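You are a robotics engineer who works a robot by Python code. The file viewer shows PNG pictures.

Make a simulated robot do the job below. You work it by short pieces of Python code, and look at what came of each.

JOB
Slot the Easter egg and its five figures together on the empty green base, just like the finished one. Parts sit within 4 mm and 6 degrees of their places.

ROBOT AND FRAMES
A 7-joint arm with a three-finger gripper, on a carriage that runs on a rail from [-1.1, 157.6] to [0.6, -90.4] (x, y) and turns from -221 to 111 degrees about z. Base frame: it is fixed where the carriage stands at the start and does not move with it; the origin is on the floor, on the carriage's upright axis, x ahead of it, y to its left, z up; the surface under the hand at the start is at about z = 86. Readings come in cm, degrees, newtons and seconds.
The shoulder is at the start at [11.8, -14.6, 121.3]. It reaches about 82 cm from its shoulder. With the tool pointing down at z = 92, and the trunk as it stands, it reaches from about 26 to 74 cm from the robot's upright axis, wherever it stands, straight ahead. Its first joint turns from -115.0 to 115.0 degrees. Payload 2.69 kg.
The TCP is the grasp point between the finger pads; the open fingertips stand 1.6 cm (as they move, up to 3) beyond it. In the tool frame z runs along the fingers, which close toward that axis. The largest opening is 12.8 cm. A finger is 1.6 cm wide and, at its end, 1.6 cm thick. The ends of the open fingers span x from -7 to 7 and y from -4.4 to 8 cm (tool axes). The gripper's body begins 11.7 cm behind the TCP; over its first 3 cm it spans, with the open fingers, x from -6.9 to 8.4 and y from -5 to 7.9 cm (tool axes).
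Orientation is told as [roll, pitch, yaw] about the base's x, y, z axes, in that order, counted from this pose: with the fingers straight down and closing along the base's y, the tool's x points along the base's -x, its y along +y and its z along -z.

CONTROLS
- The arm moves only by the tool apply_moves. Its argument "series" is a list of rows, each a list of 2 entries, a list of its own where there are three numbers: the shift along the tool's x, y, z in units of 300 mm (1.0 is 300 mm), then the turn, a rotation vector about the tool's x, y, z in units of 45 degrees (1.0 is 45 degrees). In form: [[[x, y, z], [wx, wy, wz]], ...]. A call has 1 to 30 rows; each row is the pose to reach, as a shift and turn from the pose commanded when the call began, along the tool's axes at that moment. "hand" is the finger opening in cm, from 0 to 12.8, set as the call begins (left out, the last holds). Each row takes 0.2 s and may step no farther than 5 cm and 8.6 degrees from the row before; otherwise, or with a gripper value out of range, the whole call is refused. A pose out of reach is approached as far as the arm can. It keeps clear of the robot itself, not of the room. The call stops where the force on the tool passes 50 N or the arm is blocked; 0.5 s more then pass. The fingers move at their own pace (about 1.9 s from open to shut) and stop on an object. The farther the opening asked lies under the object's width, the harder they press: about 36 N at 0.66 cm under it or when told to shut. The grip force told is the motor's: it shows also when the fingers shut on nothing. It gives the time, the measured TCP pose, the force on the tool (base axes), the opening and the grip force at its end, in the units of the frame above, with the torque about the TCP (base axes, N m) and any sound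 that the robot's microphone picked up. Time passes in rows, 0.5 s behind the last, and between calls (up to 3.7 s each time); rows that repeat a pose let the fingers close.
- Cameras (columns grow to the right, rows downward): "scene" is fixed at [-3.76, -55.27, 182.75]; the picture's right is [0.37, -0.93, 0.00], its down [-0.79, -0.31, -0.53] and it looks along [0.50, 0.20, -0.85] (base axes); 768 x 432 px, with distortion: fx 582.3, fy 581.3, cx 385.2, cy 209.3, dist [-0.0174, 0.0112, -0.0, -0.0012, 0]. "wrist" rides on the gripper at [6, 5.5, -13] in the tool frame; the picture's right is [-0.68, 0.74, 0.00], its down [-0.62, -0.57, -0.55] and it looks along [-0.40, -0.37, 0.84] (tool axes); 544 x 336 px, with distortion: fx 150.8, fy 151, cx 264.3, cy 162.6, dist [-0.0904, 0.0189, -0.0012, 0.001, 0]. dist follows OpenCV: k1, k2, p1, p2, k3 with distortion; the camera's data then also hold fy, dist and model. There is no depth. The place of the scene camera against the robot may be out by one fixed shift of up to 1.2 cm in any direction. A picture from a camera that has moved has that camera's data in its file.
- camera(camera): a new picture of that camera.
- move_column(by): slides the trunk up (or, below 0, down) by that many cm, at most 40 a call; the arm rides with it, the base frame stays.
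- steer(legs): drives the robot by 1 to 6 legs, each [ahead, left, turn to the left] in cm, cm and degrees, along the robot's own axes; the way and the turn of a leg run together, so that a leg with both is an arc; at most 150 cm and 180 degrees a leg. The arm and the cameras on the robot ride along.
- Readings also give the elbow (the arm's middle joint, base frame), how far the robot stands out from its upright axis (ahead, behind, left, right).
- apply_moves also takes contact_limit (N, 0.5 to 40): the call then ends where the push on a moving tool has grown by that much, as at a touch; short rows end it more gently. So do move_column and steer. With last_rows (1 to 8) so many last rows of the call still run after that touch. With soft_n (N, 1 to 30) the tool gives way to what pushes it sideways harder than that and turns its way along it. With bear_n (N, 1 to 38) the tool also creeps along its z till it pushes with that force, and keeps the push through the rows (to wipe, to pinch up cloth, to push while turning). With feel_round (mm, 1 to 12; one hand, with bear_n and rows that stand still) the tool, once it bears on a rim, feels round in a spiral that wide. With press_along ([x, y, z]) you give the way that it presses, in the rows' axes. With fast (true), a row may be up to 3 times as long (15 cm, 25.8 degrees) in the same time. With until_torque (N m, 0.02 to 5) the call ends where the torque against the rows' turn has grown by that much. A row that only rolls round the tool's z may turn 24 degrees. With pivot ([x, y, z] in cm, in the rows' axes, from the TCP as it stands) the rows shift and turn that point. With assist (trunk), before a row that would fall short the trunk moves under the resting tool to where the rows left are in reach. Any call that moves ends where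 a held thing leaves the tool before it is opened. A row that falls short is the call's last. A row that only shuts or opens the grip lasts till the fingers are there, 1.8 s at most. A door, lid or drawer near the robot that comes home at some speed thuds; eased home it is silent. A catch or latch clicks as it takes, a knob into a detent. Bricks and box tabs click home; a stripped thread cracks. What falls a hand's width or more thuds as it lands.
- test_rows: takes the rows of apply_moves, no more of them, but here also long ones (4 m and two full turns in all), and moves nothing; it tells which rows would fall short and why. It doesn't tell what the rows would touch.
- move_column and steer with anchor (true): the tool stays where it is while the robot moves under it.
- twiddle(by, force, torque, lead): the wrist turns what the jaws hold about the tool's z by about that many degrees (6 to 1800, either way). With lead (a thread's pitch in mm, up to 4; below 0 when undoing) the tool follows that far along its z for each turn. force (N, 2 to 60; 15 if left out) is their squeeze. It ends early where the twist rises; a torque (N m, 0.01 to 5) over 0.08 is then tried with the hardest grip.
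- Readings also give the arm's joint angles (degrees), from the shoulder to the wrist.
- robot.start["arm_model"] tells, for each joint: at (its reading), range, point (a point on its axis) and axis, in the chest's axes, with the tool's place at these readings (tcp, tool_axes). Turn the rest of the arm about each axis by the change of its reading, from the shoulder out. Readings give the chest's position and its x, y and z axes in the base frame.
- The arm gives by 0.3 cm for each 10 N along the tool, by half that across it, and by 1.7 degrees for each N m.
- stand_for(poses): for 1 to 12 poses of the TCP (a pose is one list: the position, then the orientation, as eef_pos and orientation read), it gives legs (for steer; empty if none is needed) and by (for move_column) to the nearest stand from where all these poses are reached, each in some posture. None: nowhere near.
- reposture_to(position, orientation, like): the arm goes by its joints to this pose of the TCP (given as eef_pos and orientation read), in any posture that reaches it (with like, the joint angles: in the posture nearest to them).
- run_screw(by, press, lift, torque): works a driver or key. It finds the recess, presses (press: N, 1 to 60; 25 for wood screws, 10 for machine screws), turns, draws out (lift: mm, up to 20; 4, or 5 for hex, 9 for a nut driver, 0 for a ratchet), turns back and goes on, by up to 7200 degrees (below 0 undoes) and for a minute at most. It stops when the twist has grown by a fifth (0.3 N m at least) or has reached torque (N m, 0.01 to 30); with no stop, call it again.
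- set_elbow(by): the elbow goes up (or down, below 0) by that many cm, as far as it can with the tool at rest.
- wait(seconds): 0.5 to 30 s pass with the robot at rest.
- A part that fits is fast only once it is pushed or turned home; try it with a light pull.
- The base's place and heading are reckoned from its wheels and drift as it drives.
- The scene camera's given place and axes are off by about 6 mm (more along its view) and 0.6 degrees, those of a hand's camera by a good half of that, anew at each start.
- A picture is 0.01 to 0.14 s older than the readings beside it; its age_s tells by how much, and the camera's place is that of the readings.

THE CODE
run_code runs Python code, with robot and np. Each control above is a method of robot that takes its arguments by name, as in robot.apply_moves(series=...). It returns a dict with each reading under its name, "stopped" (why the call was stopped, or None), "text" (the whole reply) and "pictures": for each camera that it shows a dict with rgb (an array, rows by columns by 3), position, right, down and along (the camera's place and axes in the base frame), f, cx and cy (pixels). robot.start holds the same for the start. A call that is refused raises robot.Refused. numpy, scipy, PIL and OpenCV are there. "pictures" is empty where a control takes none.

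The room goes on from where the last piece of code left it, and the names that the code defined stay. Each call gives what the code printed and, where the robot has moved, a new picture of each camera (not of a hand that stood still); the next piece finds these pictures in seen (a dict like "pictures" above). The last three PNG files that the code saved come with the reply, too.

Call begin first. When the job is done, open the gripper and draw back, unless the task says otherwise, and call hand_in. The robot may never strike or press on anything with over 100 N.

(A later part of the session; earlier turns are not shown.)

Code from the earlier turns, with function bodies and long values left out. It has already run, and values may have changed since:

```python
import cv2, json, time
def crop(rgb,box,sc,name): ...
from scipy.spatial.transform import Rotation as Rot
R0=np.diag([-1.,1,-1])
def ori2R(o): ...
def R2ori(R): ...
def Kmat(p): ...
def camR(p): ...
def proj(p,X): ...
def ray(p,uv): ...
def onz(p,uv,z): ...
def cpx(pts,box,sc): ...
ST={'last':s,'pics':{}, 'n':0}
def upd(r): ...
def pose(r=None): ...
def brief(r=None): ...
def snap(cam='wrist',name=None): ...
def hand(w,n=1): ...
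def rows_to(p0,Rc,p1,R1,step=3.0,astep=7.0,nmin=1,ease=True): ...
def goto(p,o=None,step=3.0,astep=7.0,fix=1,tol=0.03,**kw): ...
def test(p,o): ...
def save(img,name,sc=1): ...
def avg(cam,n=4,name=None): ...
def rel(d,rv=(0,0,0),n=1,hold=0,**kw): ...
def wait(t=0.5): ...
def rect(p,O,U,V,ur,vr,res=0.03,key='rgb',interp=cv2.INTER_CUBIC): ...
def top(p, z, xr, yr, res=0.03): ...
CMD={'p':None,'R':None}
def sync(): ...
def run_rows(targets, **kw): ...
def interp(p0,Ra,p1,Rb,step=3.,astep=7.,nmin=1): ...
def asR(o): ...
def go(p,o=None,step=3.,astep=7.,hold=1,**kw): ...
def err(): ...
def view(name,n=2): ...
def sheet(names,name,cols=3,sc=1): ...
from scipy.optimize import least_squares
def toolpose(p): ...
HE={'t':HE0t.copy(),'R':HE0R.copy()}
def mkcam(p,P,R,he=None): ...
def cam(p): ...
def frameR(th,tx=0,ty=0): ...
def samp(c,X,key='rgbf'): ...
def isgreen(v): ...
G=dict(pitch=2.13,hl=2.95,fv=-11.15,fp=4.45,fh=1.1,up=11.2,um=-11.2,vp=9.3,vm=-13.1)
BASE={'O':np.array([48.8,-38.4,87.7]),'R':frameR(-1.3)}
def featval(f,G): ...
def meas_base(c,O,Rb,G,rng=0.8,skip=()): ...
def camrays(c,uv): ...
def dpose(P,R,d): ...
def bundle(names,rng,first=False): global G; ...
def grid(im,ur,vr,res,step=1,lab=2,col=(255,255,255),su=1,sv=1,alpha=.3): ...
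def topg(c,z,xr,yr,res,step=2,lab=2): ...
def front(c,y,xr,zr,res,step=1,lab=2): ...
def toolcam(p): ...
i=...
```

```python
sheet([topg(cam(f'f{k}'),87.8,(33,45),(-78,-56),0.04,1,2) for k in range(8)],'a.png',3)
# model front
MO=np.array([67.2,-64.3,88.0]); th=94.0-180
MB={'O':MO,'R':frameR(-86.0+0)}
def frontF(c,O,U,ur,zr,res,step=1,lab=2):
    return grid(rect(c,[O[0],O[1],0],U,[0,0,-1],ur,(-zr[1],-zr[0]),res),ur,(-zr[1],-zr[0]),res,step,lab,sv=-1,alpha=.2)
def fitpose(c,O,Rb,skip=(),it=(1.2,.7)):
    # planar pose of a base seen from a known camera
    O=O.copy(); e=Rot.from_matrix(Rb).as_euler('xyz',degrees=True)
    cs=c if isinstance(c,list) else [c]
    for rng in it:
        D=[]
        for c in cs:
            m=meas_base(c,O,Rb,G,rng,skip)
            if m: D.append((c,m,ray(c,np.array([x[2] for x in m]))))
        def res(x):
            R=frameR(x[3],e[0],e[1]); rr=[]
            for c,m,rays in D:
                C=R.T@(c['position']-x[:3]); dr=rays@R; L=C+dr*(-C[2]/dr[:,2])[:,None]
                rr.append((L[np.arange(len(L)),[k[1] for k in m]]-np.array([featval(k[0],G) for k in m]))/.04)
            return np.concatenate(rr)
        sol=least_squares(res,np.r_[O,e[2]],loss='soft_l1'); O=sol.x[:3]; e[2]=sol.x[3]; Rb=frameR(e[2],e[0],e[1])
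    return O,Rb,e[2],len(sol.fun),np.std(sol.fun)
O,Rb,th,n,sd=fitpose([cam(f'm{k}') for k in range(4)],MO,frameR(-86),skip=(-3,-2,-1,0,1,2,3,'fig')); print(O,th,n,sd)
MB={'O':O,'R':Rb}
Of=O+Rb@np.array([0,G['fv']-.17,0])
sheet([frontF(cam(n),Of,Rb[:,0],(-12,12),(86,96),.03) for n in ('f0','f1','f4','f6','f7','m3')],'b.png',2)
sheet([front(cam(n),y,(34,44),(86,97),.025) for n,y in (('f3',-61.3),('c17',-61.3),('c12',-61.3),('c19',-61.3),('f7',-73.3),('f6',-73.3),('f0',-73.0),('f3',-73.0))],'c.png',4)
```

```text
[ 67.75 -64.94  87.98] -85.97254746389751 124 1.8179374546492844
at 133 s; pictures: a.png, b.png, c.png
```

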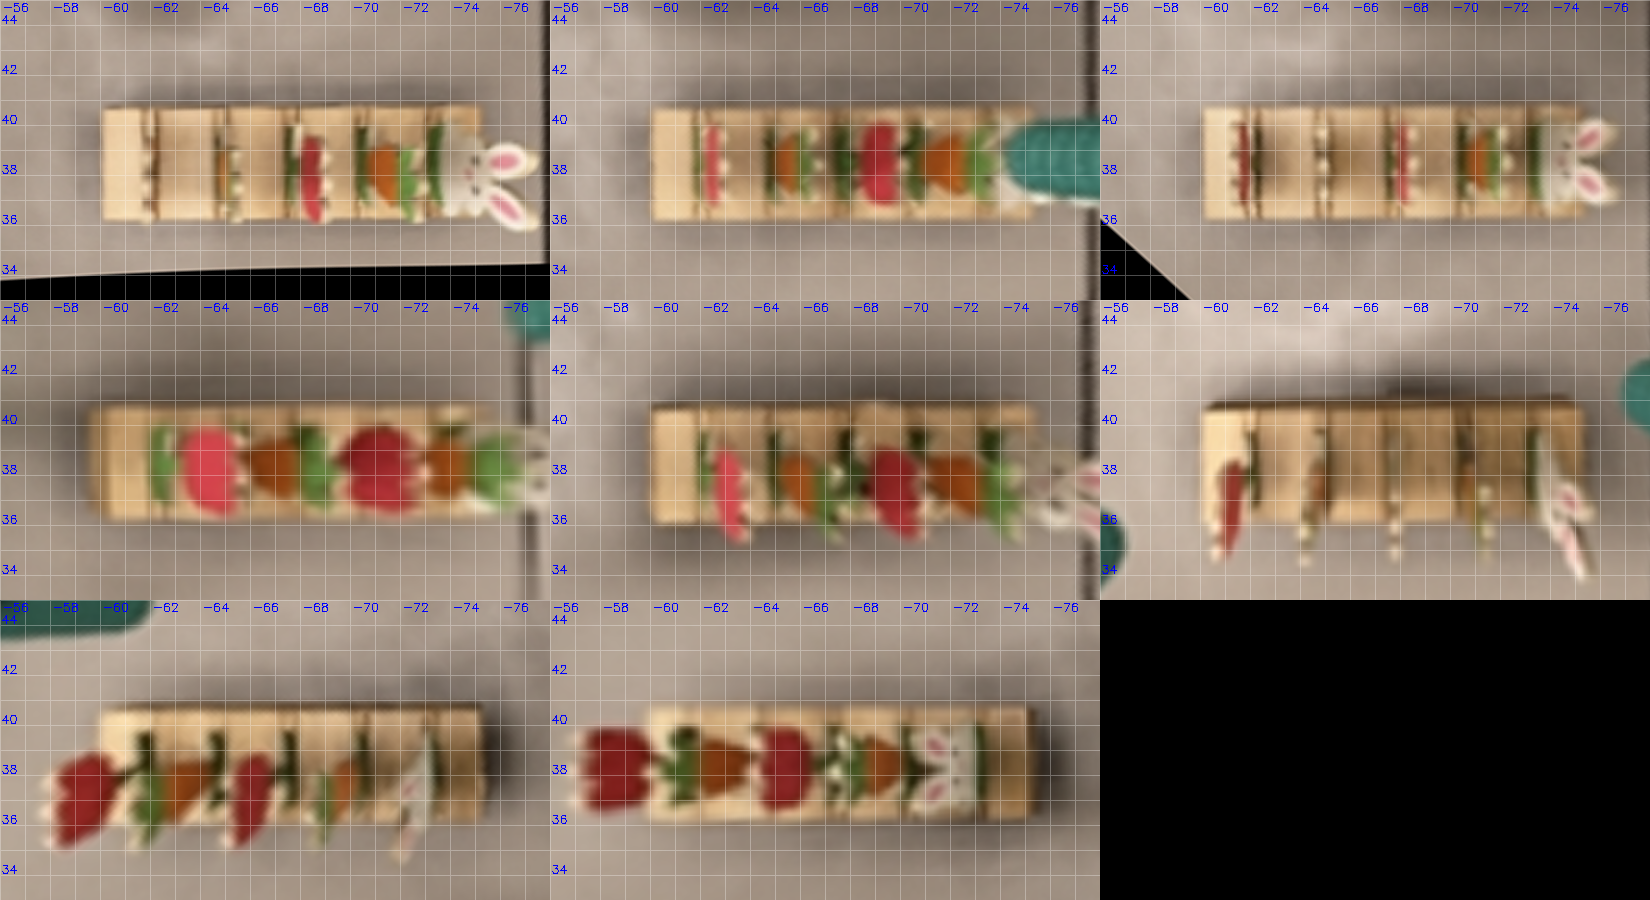

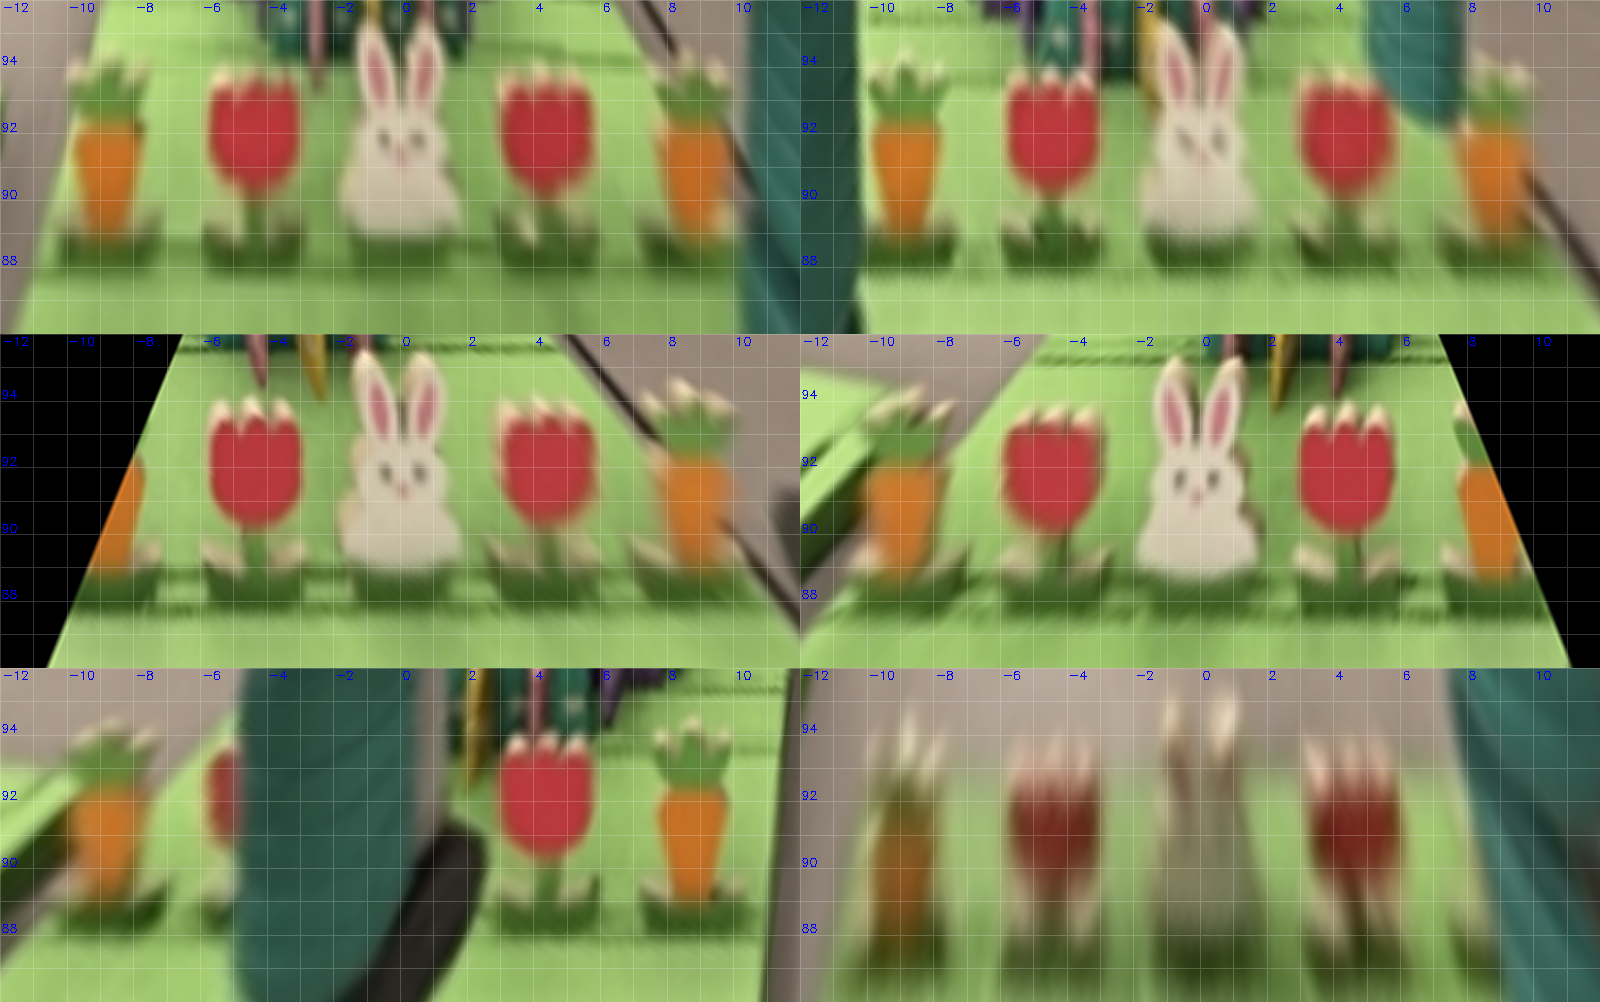

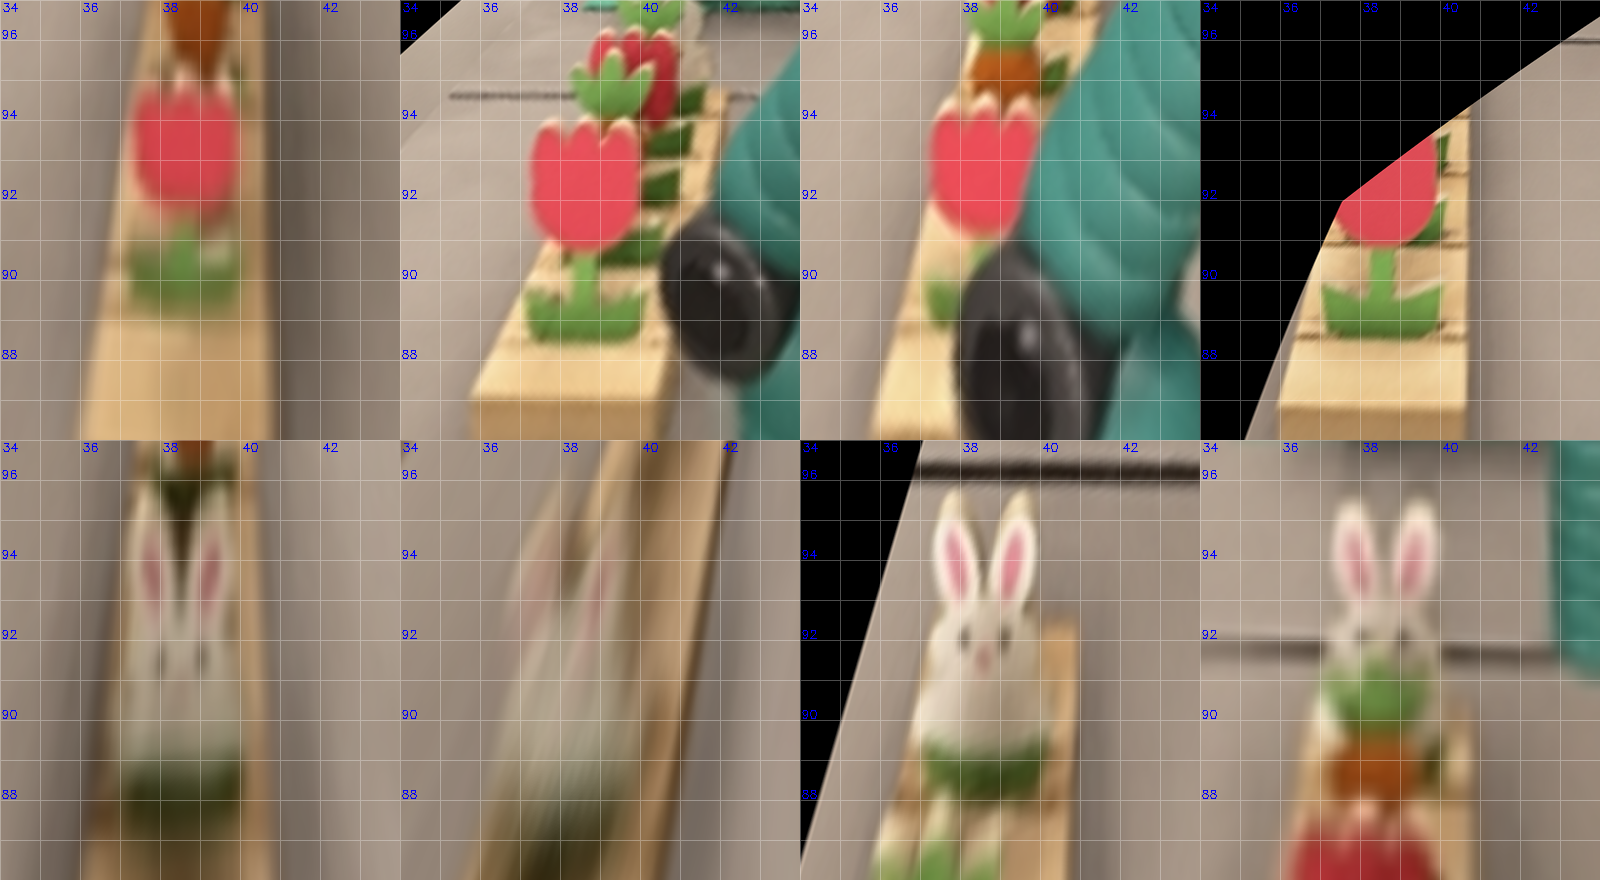

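```python
def iswood(v): return (v[...,0]>v[...,1]*1.08)&(v[...,1]>v[...,2]*1.17)&(v[...,1]>120)&(v[...,2]>70)&(v[...,0]<v[...,1]*1.35)
def istable(v): return (v[...,0]>v[...,1])&(v[...,1]>v[...,2]*.98)&(v[...,0]<v[...,2]*1.38)&(v[...,0]>80)
def meas_rack(c,O,Rb,hu,hv,rng=.6):
    out=[]; ts=np.arange(-rng,rng+.001,.025); C=Rb.T@(c['position']-O)
    for ax,h,ho in((0,hu,hv),(1,hv,hu)):
        for sg in(-1,1):
            if sg*C[ax]>h-0.3: continue   # side face visible
            for w in np.arange(-ho+.5,ho-.4,.5):
                L=np.zeros((3,len(ts),3)); L[...,ax]=sg*(h+ts); L[...,1-ax]=w+np.array([-.15,0,.15])[:,None]
                val,ok=samp(c,O+L@Rb.T)
                if not ok.all(): continue
                val=val.mean(0); a=val[:4].mean(0); b=val[-4:].mean(0)
                if not(iswood(a) and istable(b)) or a[0]<b[0]+25: continue
                g=val[:,0]+val[:,1]; n=(g-g[:4].mean())/(g[-4:].mean()-g[:4].mean())
                k=np.where((n[:-1]<.5)&(n[1:]>=.5))[0]
                if len(k)!=1 or n.max()>1.3 or n.min()<-.3: continue
                k=k[0]; t=ts[k]+.025*(.5-n[k])/(n[k+1]-n[k]); l=np.zeros(3); l[ax]=sg*(h+t); l[1-ax]=w
                out.append((ax,sg,proj(c,O+Rb@l)[0]))
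    return out
def fit_rack(cs,x0,fixsize=False):
    x=np.array(x0,float)
    for it in range(3):
        D=[]
        for c in cs:
            m=meas_rack(c,x[:3],frameR(x[3],.15,.06),x[4],x[5])
            if m: D.append((c,np.array([k[0] for k in m]),np.array([k[1] for k in m]),ray(c,np.array([k[2] for k in m]))))
        def res(y):
            R=frameR(y[3],.15,.06); rr=[]
            for c,ax,sg,rays in D:
                C=R.T@(c['position']-y[:3]); dr=rays@R; L=C+dr*(-C[2]/dr[:,2])[:,None]
                rr.append((L[np.arange(len(L)),ax]-sg*y[4+ax])/.05)
            if fixsize: rr.append((y[[2,4,5]]-np.array(x0)[[2,4,5]])/.002)
            return np.concatenate(rr)
        sol=least_squares(res,x,loss='soft_l1'); x=sol.x
    print(x,len(sol.fun),np.std(sol.fun).round(2),[len(d[1]) for d in D]); return x
FR=fit_rack([cam(f'f{k}') for k in range(8)]+[cam(n) for n in ('m0','m2','m3','c0','c12','c17')],[38.45,-67.65,87.8,0,2.2,7.55])
SR=fit_rack([cam(f'r{k}') for k in range(9)]+[cam(n) for n in ('c1','c2','c3','c5','c6','c7','c8')],[41.1,-9.7,87.8,0,8.75,18.4])
def mosaic(cs,O,Rb,ur,vr,res):
    ims=[rect(c,O,-Rb[:,1],-Rb[:,0],(-vr[1],-vr[0]),(-ur[1],-ur[0]),res).astype(np.float32) for c in cs]
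    A=np.array(ims); A[A.sum(-1)==0]=np.nan
    return np.nan_to_num(np.nanmedian(A,0)).astype(np.uint8)
def mosg(cs,O,Rb,ur,vr,res,step=1,lab=1): return grid(mosaic(cs,O,Rb,ur,vr,res),(-vr[1],-vr[0]),(-ur[1],-ur[0]),res,step,lab,su=-1,sv=-1,alpha=.25)
save(mosg([cam(f'f{k}') for k in range(8)],FR[:3],frameR(FR[3]),(-3,3),(-8,8),.01),'a.png')
save(mosg([cam(f'r{k}') for k in range(9)],SR[:3],frameR(SR[3]),(-10,10),(-20,20),.025),'b.png')
save(mosg([cam(f'c{k}') for k in (0,1,3,4,5,17,18,19)],BASE['O'],BASE['R'],(-6,6),(-13,3),.0125),'c.png')
```

```text
[ 38.5  -67.62  88.     0.58   2.19   7.43] 199 1.22 [18, 32, 42, 26, 4, 11, 3, 23, 2, 2, 24, 5, 4, 3]
[ 37.09  72.34  88.14   0.35   8.79 -63.63] 28 2.44 [5, 10, 6, 5, 2]
code19:42: RuntimeWarning: All-NaN slice encountered
  return np.nan_to_num(np.nanmedian(A,0)).astype(np.uint8)
at 133 s; pictures: a.png, b.png, c.png
```

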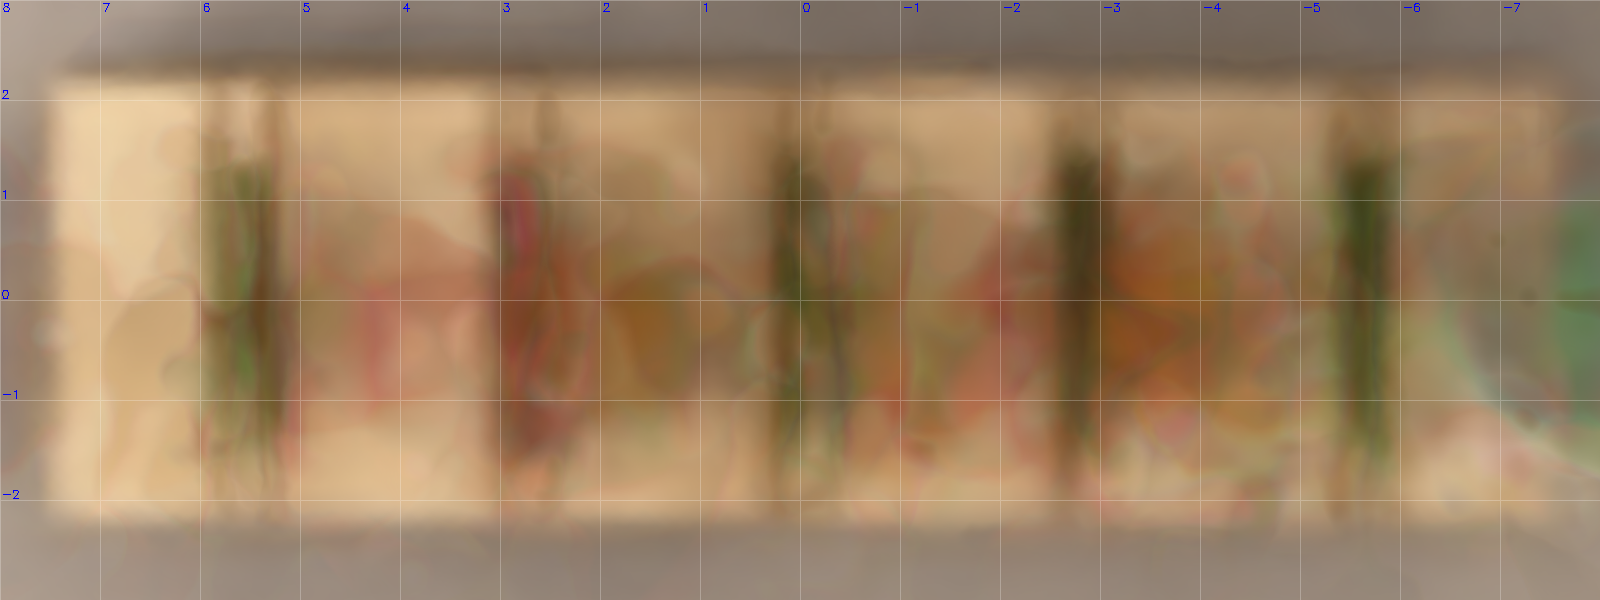

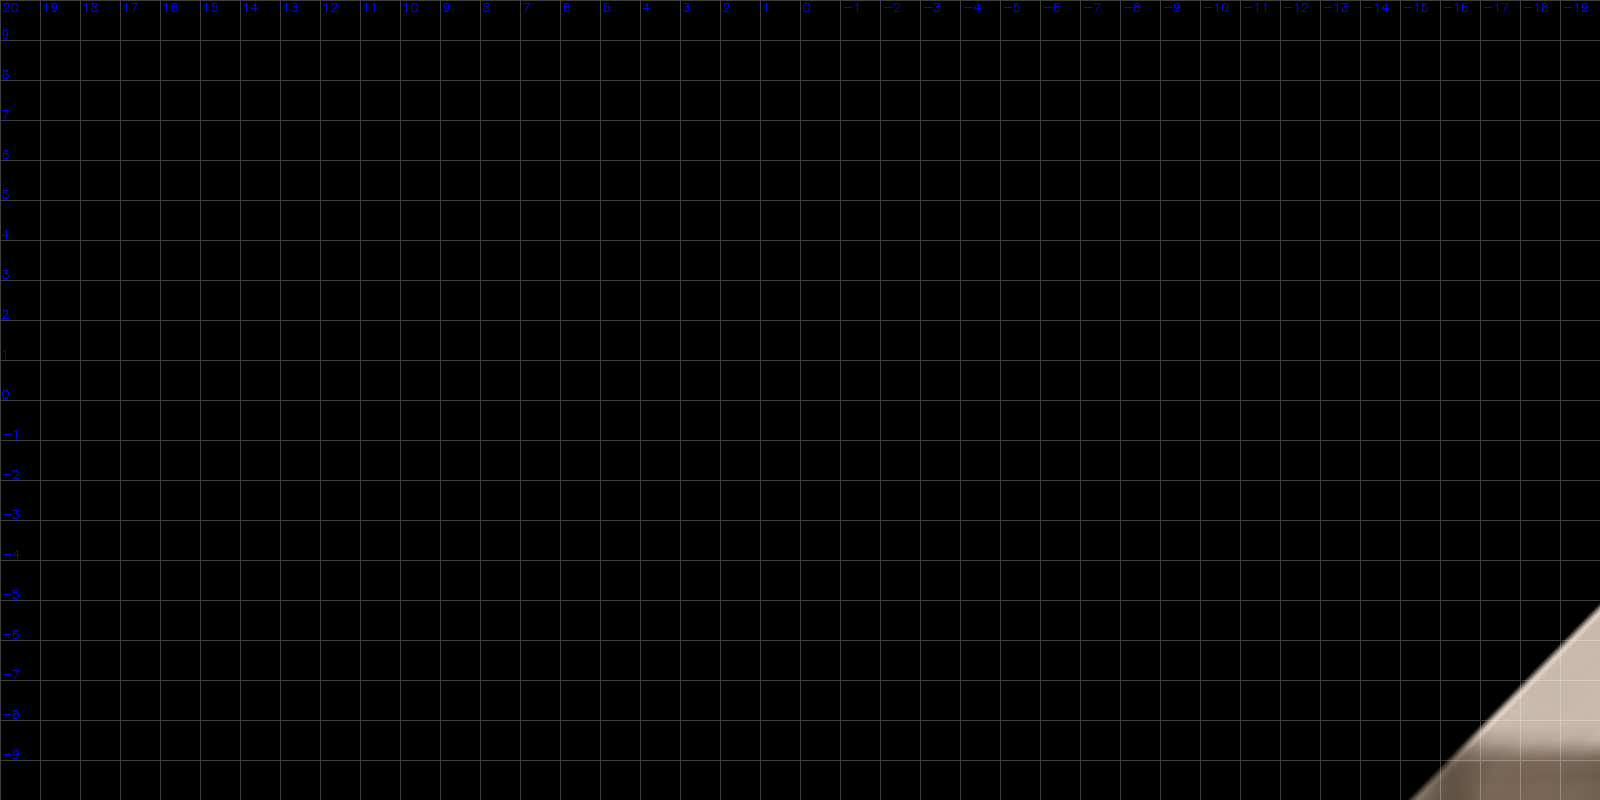

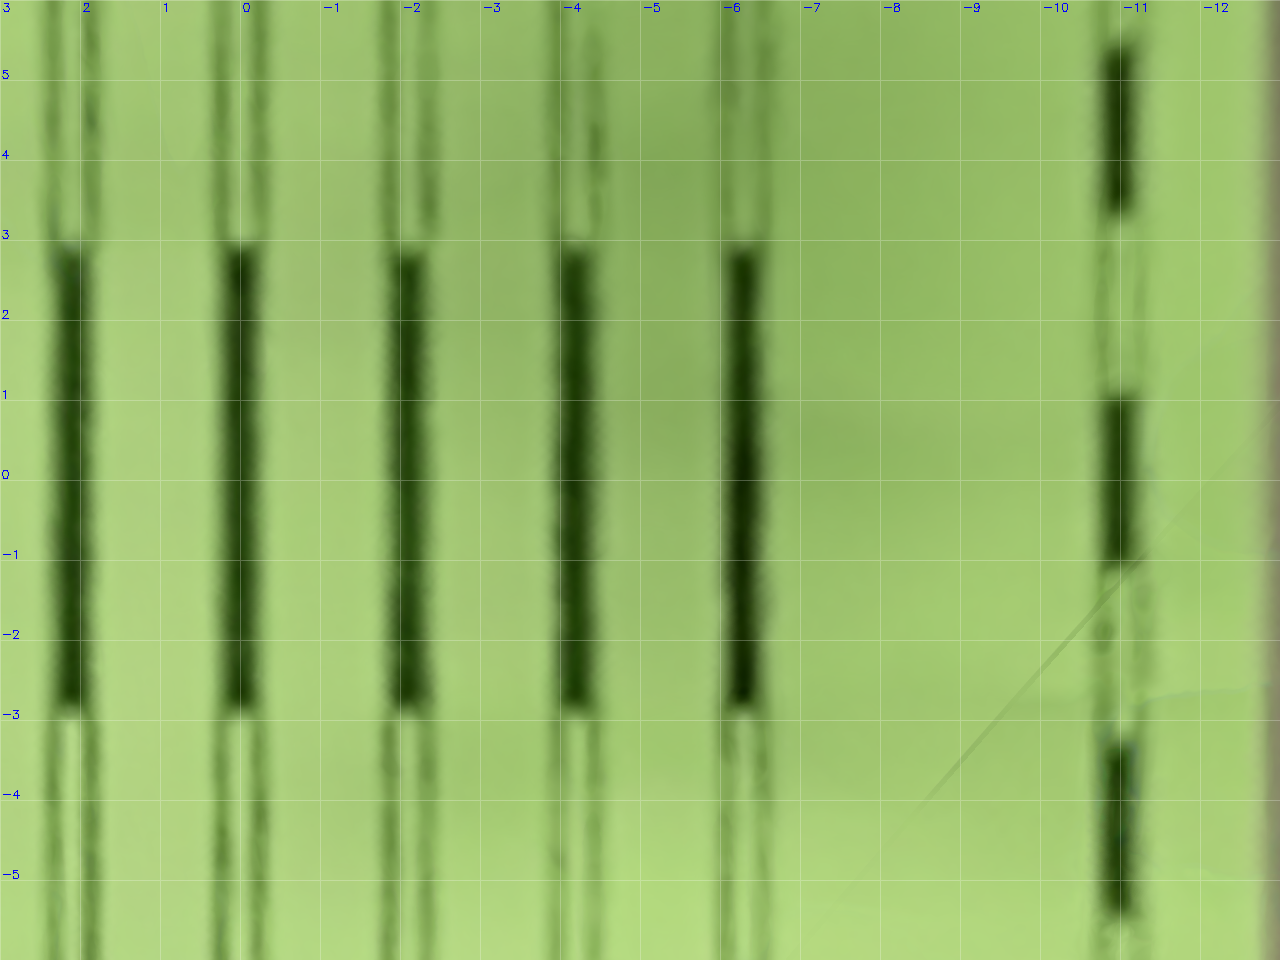

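```python
CMD['p']=CMD['p']+np.array([0,-.05,-.11]); CMD['R']=Rot.from_rotvec([-.25,0,-.07],degrees=True).as_matrix()@CMD['R']
go([42,-62,108],[0,0,-120],hold=0); go([48,-48,104],[0,0,-1.64],hold=0); hand(1.6,1)
def vispose(p,skip=(),rngs=(.7,.5),prior=True,verbose=False):
    # tool pose from the base seen in a wrist picture (readings as prior)
    tp=toolpose(p); P,R=tp; O,Rb=BASE['O'],BASE['R']; d=np.zeros(6)
    for rng in rngs:
        c=mkcam(p,*dpose(*tp,d)); m=meas_base(c,O,Rb,G,rng,skip)
        if len(m)<8: print('few features',len(m)); return tp,d,len(m)
        rays=camrays(c,np.array([k[2] for k in m])); ax=np.array([k[1] for k in m]); tv=np.array([featval(k[0],G) for k in m])
        def res(d):
            P,R=dpose(*tp,d); C=Rb.T@(P+R@HE['t']-O); dr=rays@(Rb.T@R@HE['R']).T; L=C+dr*(-C[2]/dr[:,2])[:,None]
            return np.r_[(L[np.arange(len(L)),ax]-tv)/(0.04*C[2]/22),d/np.array([.12]*3+[.08,.08,.2])]
        sol=least_squares(res,d,loss='soft_l1',f_scale=1.5); d=sol.x
    if verbose: print('n',len(m),'sd',np.std(sol.fun[:-6]).round(2),'d',d)
    p['fit']=dpose(*tp,d); return p['fit'],d,len(m)
for k,dy in enumerate([0,0,0,.05,.1,.15,.1,.05,0]):
    go([48,-48+dy,98],hold=0); go([48,-48+dy,96],step=.5,hold=2)
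    p=snap(); (P,R),d,n=vispose(p); print(dy,'vis',P-[48,-48,96],R2ori(R),'read',toolpose(p)[0]-[48,-48,96],n)
```

```text
0 vis [-0.06  0.03  0.07] [-0.18  0.18 -1.49] read [-0.08  0.08  0.14] 90
0 vis [-0.07 -0.06  0.12] [-0.19  0.18 -1.49] read [ 0.01 -0.11  0.12] 92
0 vis [-0.08 -0.03  0.15] [-0.18  0.15 -1.53] read [-0.   -0.    0.13] 92
0.05 vis [-0.09  0.04  0.08] [-0.21  0.19 -1.49] read [-0.06  0.02 -0.  ] 90
0.1 vis [-0.08  0.07  0.13] [-0.14  0.2  -1.52] read [0.03 0.   0.19] 91
0.15 vis [-0.08  0.14  0.12] [-0.14  0.14 -1.53] read [0.05 0.13 0.16] 90
0.1 vis [-0.08  0.17  0.13] [-0.17  0.18 -1.5 ] read [-0.09  0.19  0.13] 90
0.05 vis [-0.07 -0.04  0.14] [-0.17  0.16 -1.52] read [-0.07 -0.11  0.2 ] 92
0 vis [-0.09  0.05  0.2 ] [-0.16  0.14 -1.47] read [-0.09 -0.03  0.15] 91
at 160 s; pictures: scene, wrist
```

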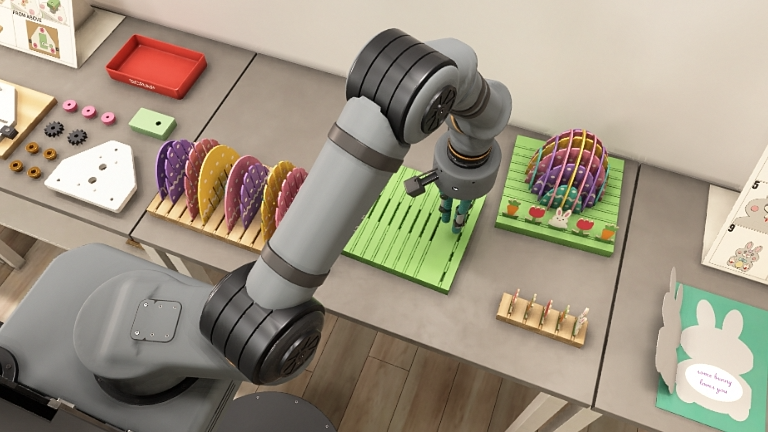

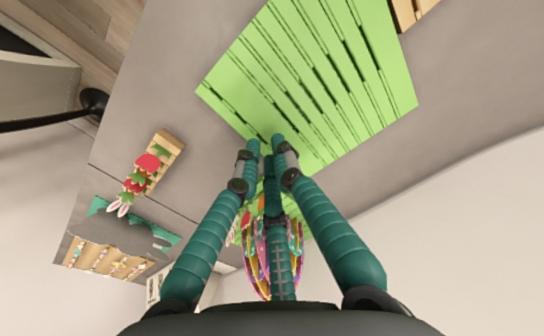

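```python
hand(1.0,1)
go([48.5,-47,92.2],hold=2)
T=interp(CMD['p'],CMD['R'],CMD['p']+[0,0,-2.0],CMD['R'],step=.1)
r=run_rows(T,contact_limit=2.5); print(r['text'])
r=wait(.5); print(r['text'][:200])
p=snap(); (P,R),d,n=vispose(p,verbose=True); print(P)
for k in range(3):
    go(CMD['p']+[0,0,.1],hold=3); r=ST['last']; print(CMD['p'],r['eef_pos'],r.get('mean force'))
go([48.5,-47,97])
```

```text
t: 164.8
eef_pos: [48.33, -46.87, 91.0]
orientation: [-0.1, 0.1, -1.5]
contact_force: [0.2, -0.2, 0.5]
moment: [0.0, -0.01, 0.02]
grip_width: 1.05
gripper_force: 0.0
joint angles: [71.8, -54.3, 53.1, 98.8, -8.5, 32.5, -24.2]
elbow: [34.9, -42.84, 137.74]
joints allow a turn about the tool's z of: [200.0, -140.0]
trunk travel left (down, up): [-85.2, 13.8]
robot x, y, heading: [-0.15, -20.48, -0.2]
stands out: [55.2, 21.8, 198.9, 91.3]
chest position: [0.19, -20.07, 123.37]
chest axes: [[1.0, 0.0, 0.0], [0.0, 1.0, 0.0], [0.0, 0.0, 1.0]]
stopped in row 15: the force on the tool changed by as much as was asked; the commanded pose now lies on the row's line, as far along as the tool got
t: 165.3
eef_pos: [48.45, -46.77, 91.02]
orientation: [-0.1, 0.0, -1.3]
contact_force: [0.3, 0.7, -0.3]
mean force: [0.04, -0.1, 0.23]
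moment: [0.0, -0.02, 0.03]
grip_width: 1.05
gripper_force: 0.2
jo
n 85 sd 0.82 d [-0.02 -0.04 -0.1  -0.02  0.26 -0.08]
[ 48.37 -46.88  90.98]
[ 48.33 -46.87  91.1 ] [48.35, -46.87, 91.06] [-0.27, -0.08, 0.25]
[ 48.33 -46.87  91.2 ] [48.37, -46.79, 91.26] [0.09, -0.05, 0.06]
[ 48.33 -46.87  91.3 ] [48.47, -46.89, 91.25] [0.27, -0.09, -0.1]
at 169 s; pictures: scene, wrist
```

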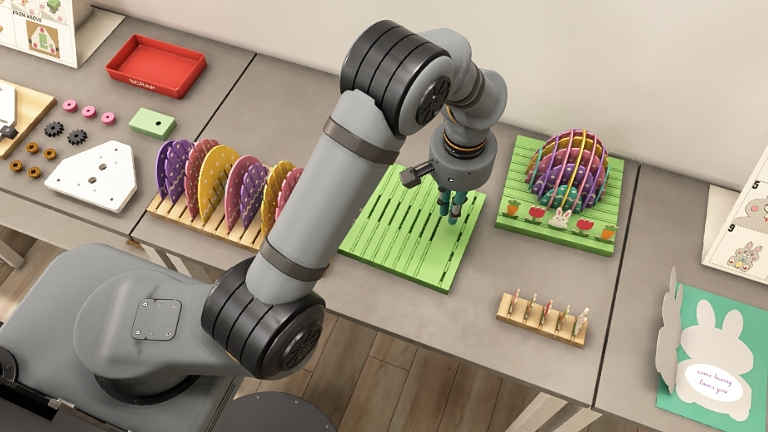

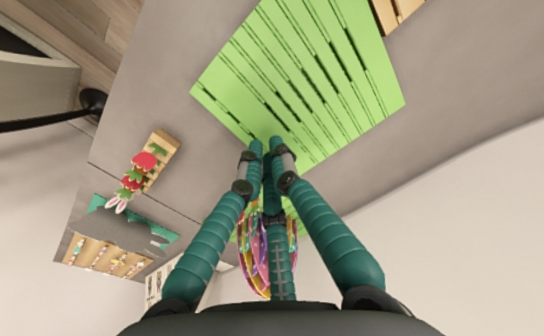

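```python
TIP=2.96; YOFF=0.325
def run_rows(targets,**kw):
    p0,Rc=CMD['p'],CMD['R']
    rows=[[list(map(float,Rc.T@(p-p0)/30)),list(map(float,Rot.from_matrix(Rc.T@R).as_rotvec(degrees=True)/45))] for p,R in targets]
    r=upd(robot.apply_moves(series=rows,**kw))
    if any(k in kw for k in('soft_n','bear_n')): sync()
    elif r['stopped']:
        if "on the row's line" in r['text']:
            pm=pose()[0]; best=None; prev=(p0,Rc)
            for p,R in targets:
                d=p-prev[0]; L=d@d
                t=np.clip((pm-prev[0])@d/L,0,1) if L>1e-9 else 1
                q=prev[0]+t*d; e=np.linalg.norm(q-pm)
                if best is None or e<best[0]: best=(e,q,prev[1]@Rot.from_rotvec(t*Rot.from_matrix(prev[1].T@R).as_rotvec()).as_matrix())
                prev=(p,R)
            CMD['p'],CMD['R']=best[1],best[2]
        else: print('resync:',r['stopped']); sync()
    else: CMD['p'],CMD['R']=np.array(targets[-1][0],float),targets[-1][1]
    if 'sound' in r['text'] or 'heard' in r['text']: print('SOUND',[l for l in r['text'].split('\n') if 'sound' in l or 'heard' in l])
    return r
def mforce(n=3):
    r=run_rows([(CMD['p'],CMD['R'])]*n); return np.array(r.get('mean force',r['contact_force']))
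def hand(w,n=1):
    return run_rows([(CMD['p'],CMD['R'])]*n,hand=w)
def line(p,o=None,step=.25,lim=3.,**kw):
    T=interp(CMD['p'],CMD['R'],np.array(p,float),asR(o),step,3.)
    while T:
        r=run_rows(T[:30],contact_limit=lim,**kw); T=T[30:]
        if r['stopped']: return r
    return r
def rebias(k=1.):
    e=err(); CMD['p']=CMD['p']+k*e[:3]; CMD['R']=Rot.from_rotvec(k*e[3:],degrees=True).as_matrix()@CMD['R']
def over(c,pts,col=(255,0,0),sc=4,box=None,lines=True):
    box=box or (0,0,c['rgb'].shape[1],c['rgb'].shape[0])
    im=cv2.resize(c['rgb'][box[1]:box[3],box[0]:box[2]],None,fx=sc,fy=sc,interpolation=cv2.INTER_CUBIC)
    for P in pts:
        uv=(proj(c,P)-np.array(box[:2])+.5)*sc-.5
        if lines: cv2.polylines(im,[np.round(uv*16).astype(np.int32)],False,col,1,cv2.LINE_AA,4)
        else:
            for q in uv: cv2.circle(im,tuple(np.round(q).astype(int)),2,col,-1)
    return im
FRR=frameR(FR[3],.15,.06); FRO=FR[:3].copy()
def figrack(j): return FRO+FRR@np.array([0,2.8*j,0])
Rg=frameR(FR[3],.15,.06)@R0
pg=figrack(2)+FRR@np.array([0,0,5.96])-Rg@np.array([0,YOFF,0])
print(pg)
hand(2.1)
go([44,-54,100],hold=0); go(pg+[0,0,6],Rg,hold=0); go(pg+[0,0,3.6],step=1,hold=2); print(err())
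p=view('t1'); c=cam(p)
fit_rack([c],FR,True)
box=[figrack(2)+FRR@np.array(v) for v in [(-1.4,.175,2.2),(-1.4,.175,5.6),(1.4,.175,5.6),(1.4,.175,2.2),(-1.4,.175,2.2)]]
ol=[FRO+FRR@np.array([a*FR[4],b*FR[5],0]) for a,b in[(1,1),(1,-1),(-1,-1),(-1,1),(1,1)]]
save(over(c,[np.array(box),np.array(ol)],sc=7,box=(170,60,340,210)),'a.png')
```

```text
[ 38.45 -62.36  93.97]
[ 0.06  0.01 -0.04  0.35  0.04 -0.38]
[ 38.54 -67.97  88.    -5.67   2.19   7.43] 5 0.0 [2]
at 173 s; pictures: scene, wrist, a.png
```

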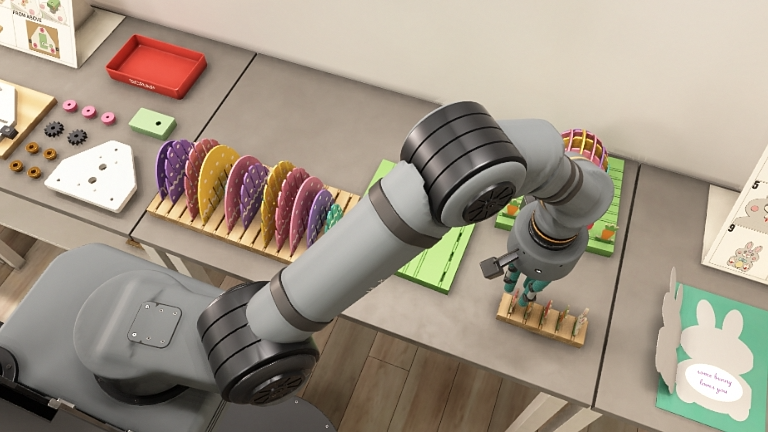

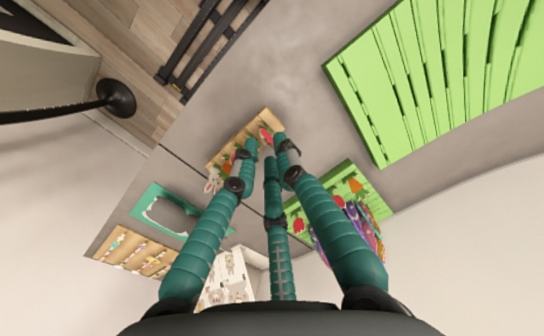

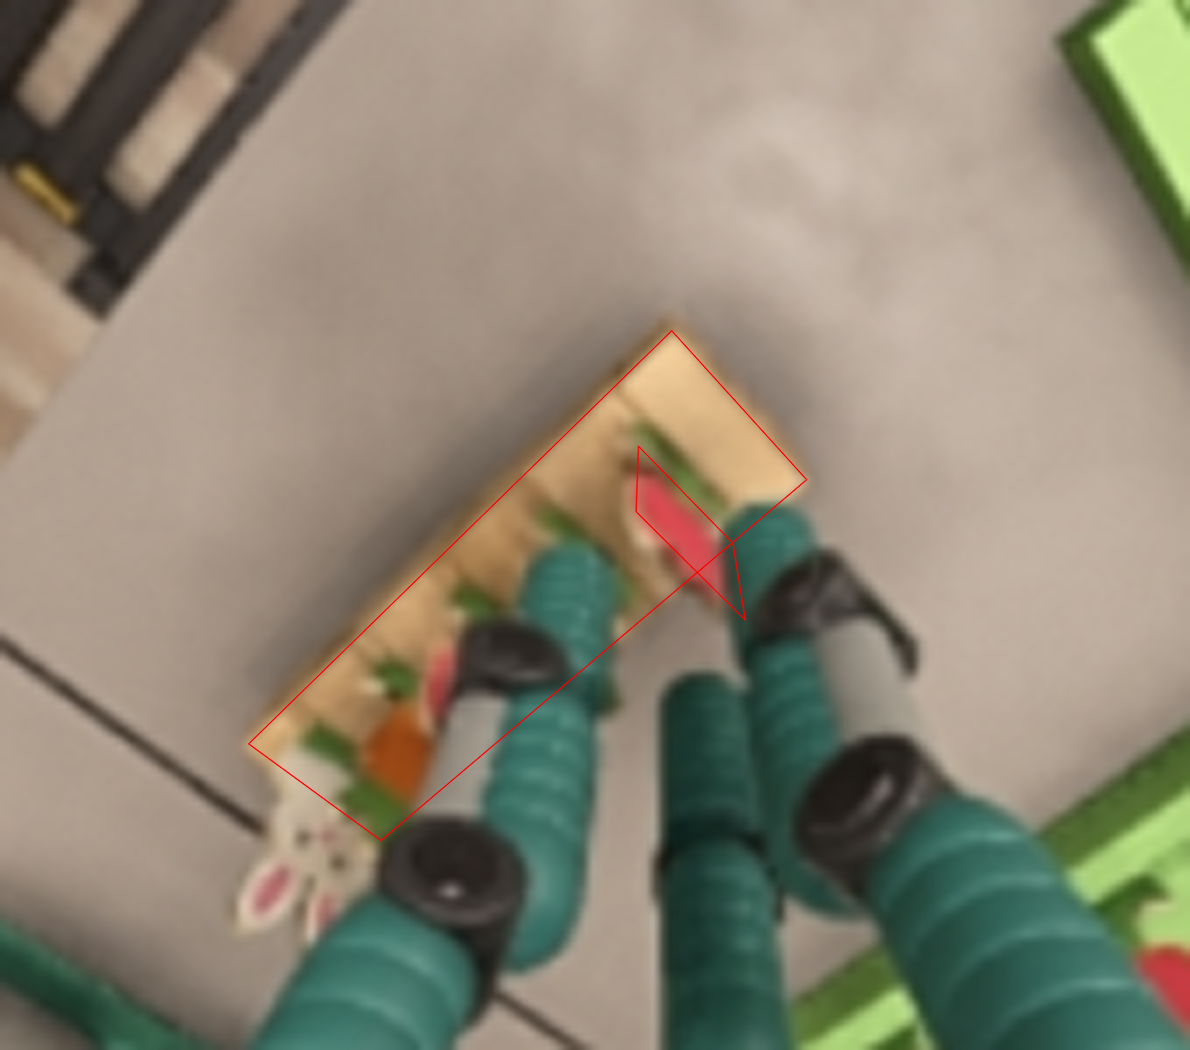

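```python
r=line(pg,step=.3,lim=2.5); brief(); print(err())
r=hand(1.4,2); brief()
p=view('t2'); 
r=hand(0.4,4); brief(); print(mforce(4),ST['last']['moment'],err())
p2=view('t3')
save(np.hstack([over(cam(q),[np.array(box),np.array(ol)],sc=6,box=(200,70,330,210)) for q in (p,p2)]),'a.png')
```

```text
t 175.9 pos [38.54, -62.37, 93.89] ori [0.4, 0.1, 0.3] F [0.2, 0.9, 0.6] M [-0.02, 0.01, -0.01] w 2.11 gf 0.0 stop None
[ 0.09 -0.01 -0.08  0.25  0.04 -0.28]
t 176.8 pos [38.63, -62.49, 94.08] ori [0.4, 0.1, 0.3] F [0.3, 0.3, -0.3] M [-0.01, 0.0, -0.02] w 1.46 gf 0.2 stop None
t 178.2 pos [38.62, -62.44, 94.07] ori [0.6, 0.1, 0.2] F [0.1, 0.7, -0.5] M [0.05, -0.01, 0.01] w 0.91 gf 21.3 stop None
[-0.26  0.82 -0.21] [0.04, -0.02, -0.01] [ 0.17 -0.08  0.1   0.45  0.04 -0.38]
at 179 s; pictures: scene, wrist, a.png
```

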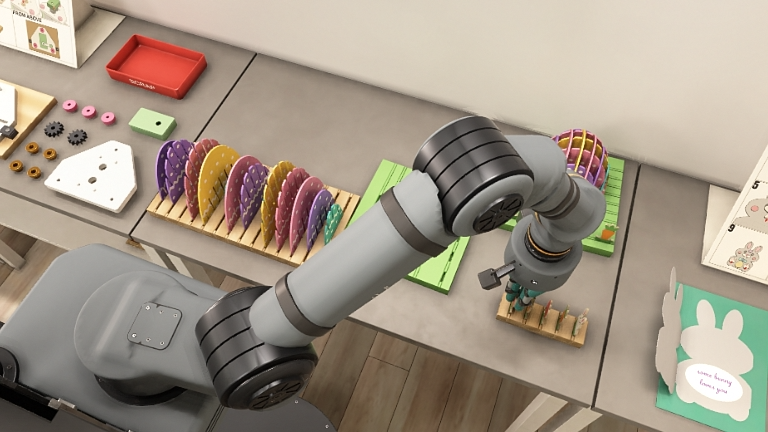

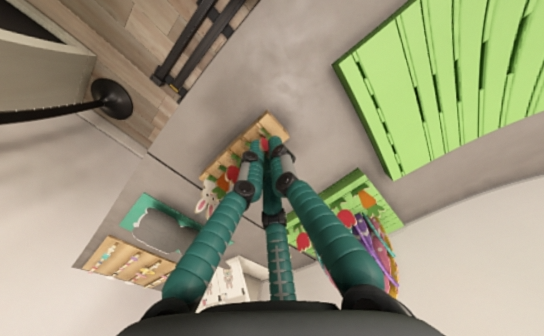

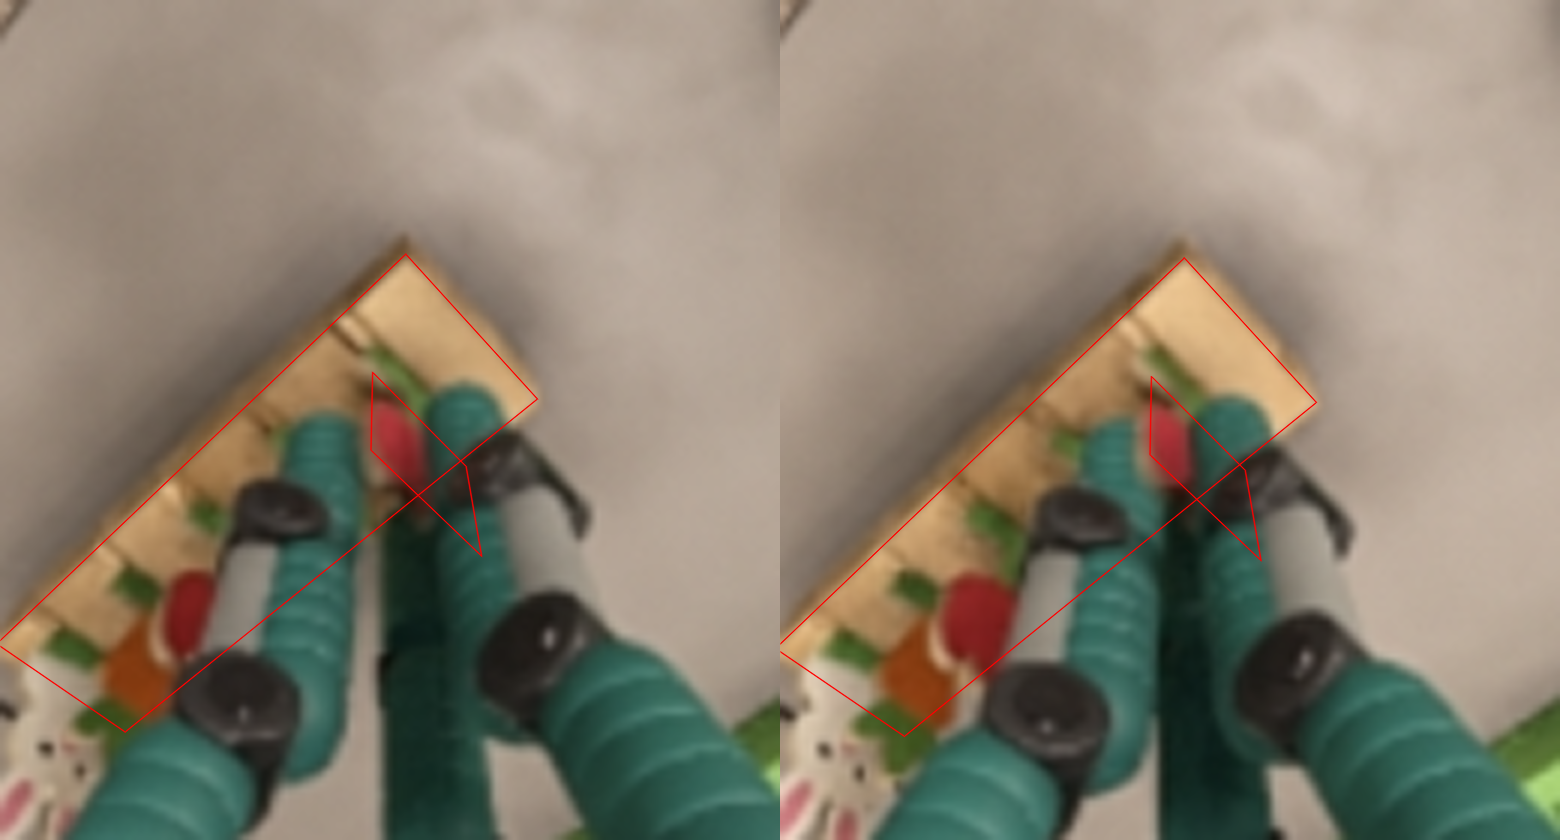

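```python
for dz in (.5,.7,1.0):
    r=line(CMD['p']+[0,0,dz],step=.15,lim=4); brief(); print(mforce(3))
go(CMD['p']+[0,0,5],step=1,hold=2)
p=view('t4',4)
def held(p,y=.47,xr=(-4,4),zr=(0,10),res=.0125,step=1):
    c=toolcam(p); return grid(rect(c,[0,y,0],[-1,0,0],[0,0,1],(-xr[1],-xr[0]),zr,res),(-xr[1],-xr[0]),zr,res,step,1,su=-1,alpha=.25)
save(np.hstack([over(cam(p),[np.array(ol)],sc=6,box=(200,70,330,210))[:800],held(p)]),'a.png')
```

```text
t 180.3 pos [38.52, -62.5, 94.43] ori [0.5, 0.0, 0.2] F [1.4, 0.3, -0.8] M [0.04, -0.07, -0.01] w 0.91 gf 22.1 stop None
[ 1.38  0.96 -0.51]
t 182.3 pos [38.43, -62.41, 95.2] ori [0.6, 0.1, 0.2] F [0.0, 0.2, 0.5] M [0.04, -0.03, -0.01] w 0.91 gf 21.3 stop None
[-0.11  0.38  0.01]
t 184.8 pos [38.61, -62.44, 96.27] ori [0.4, 0.1, 0.3] F [-0.4, -0.7, -0.5] M [-0.03, -0.01, -0.02] w 0.91 gf 21.7 stop None
[ 0.06  0.09 -0.08]
at 187 s; pictures: scene, wrist, a.png
```

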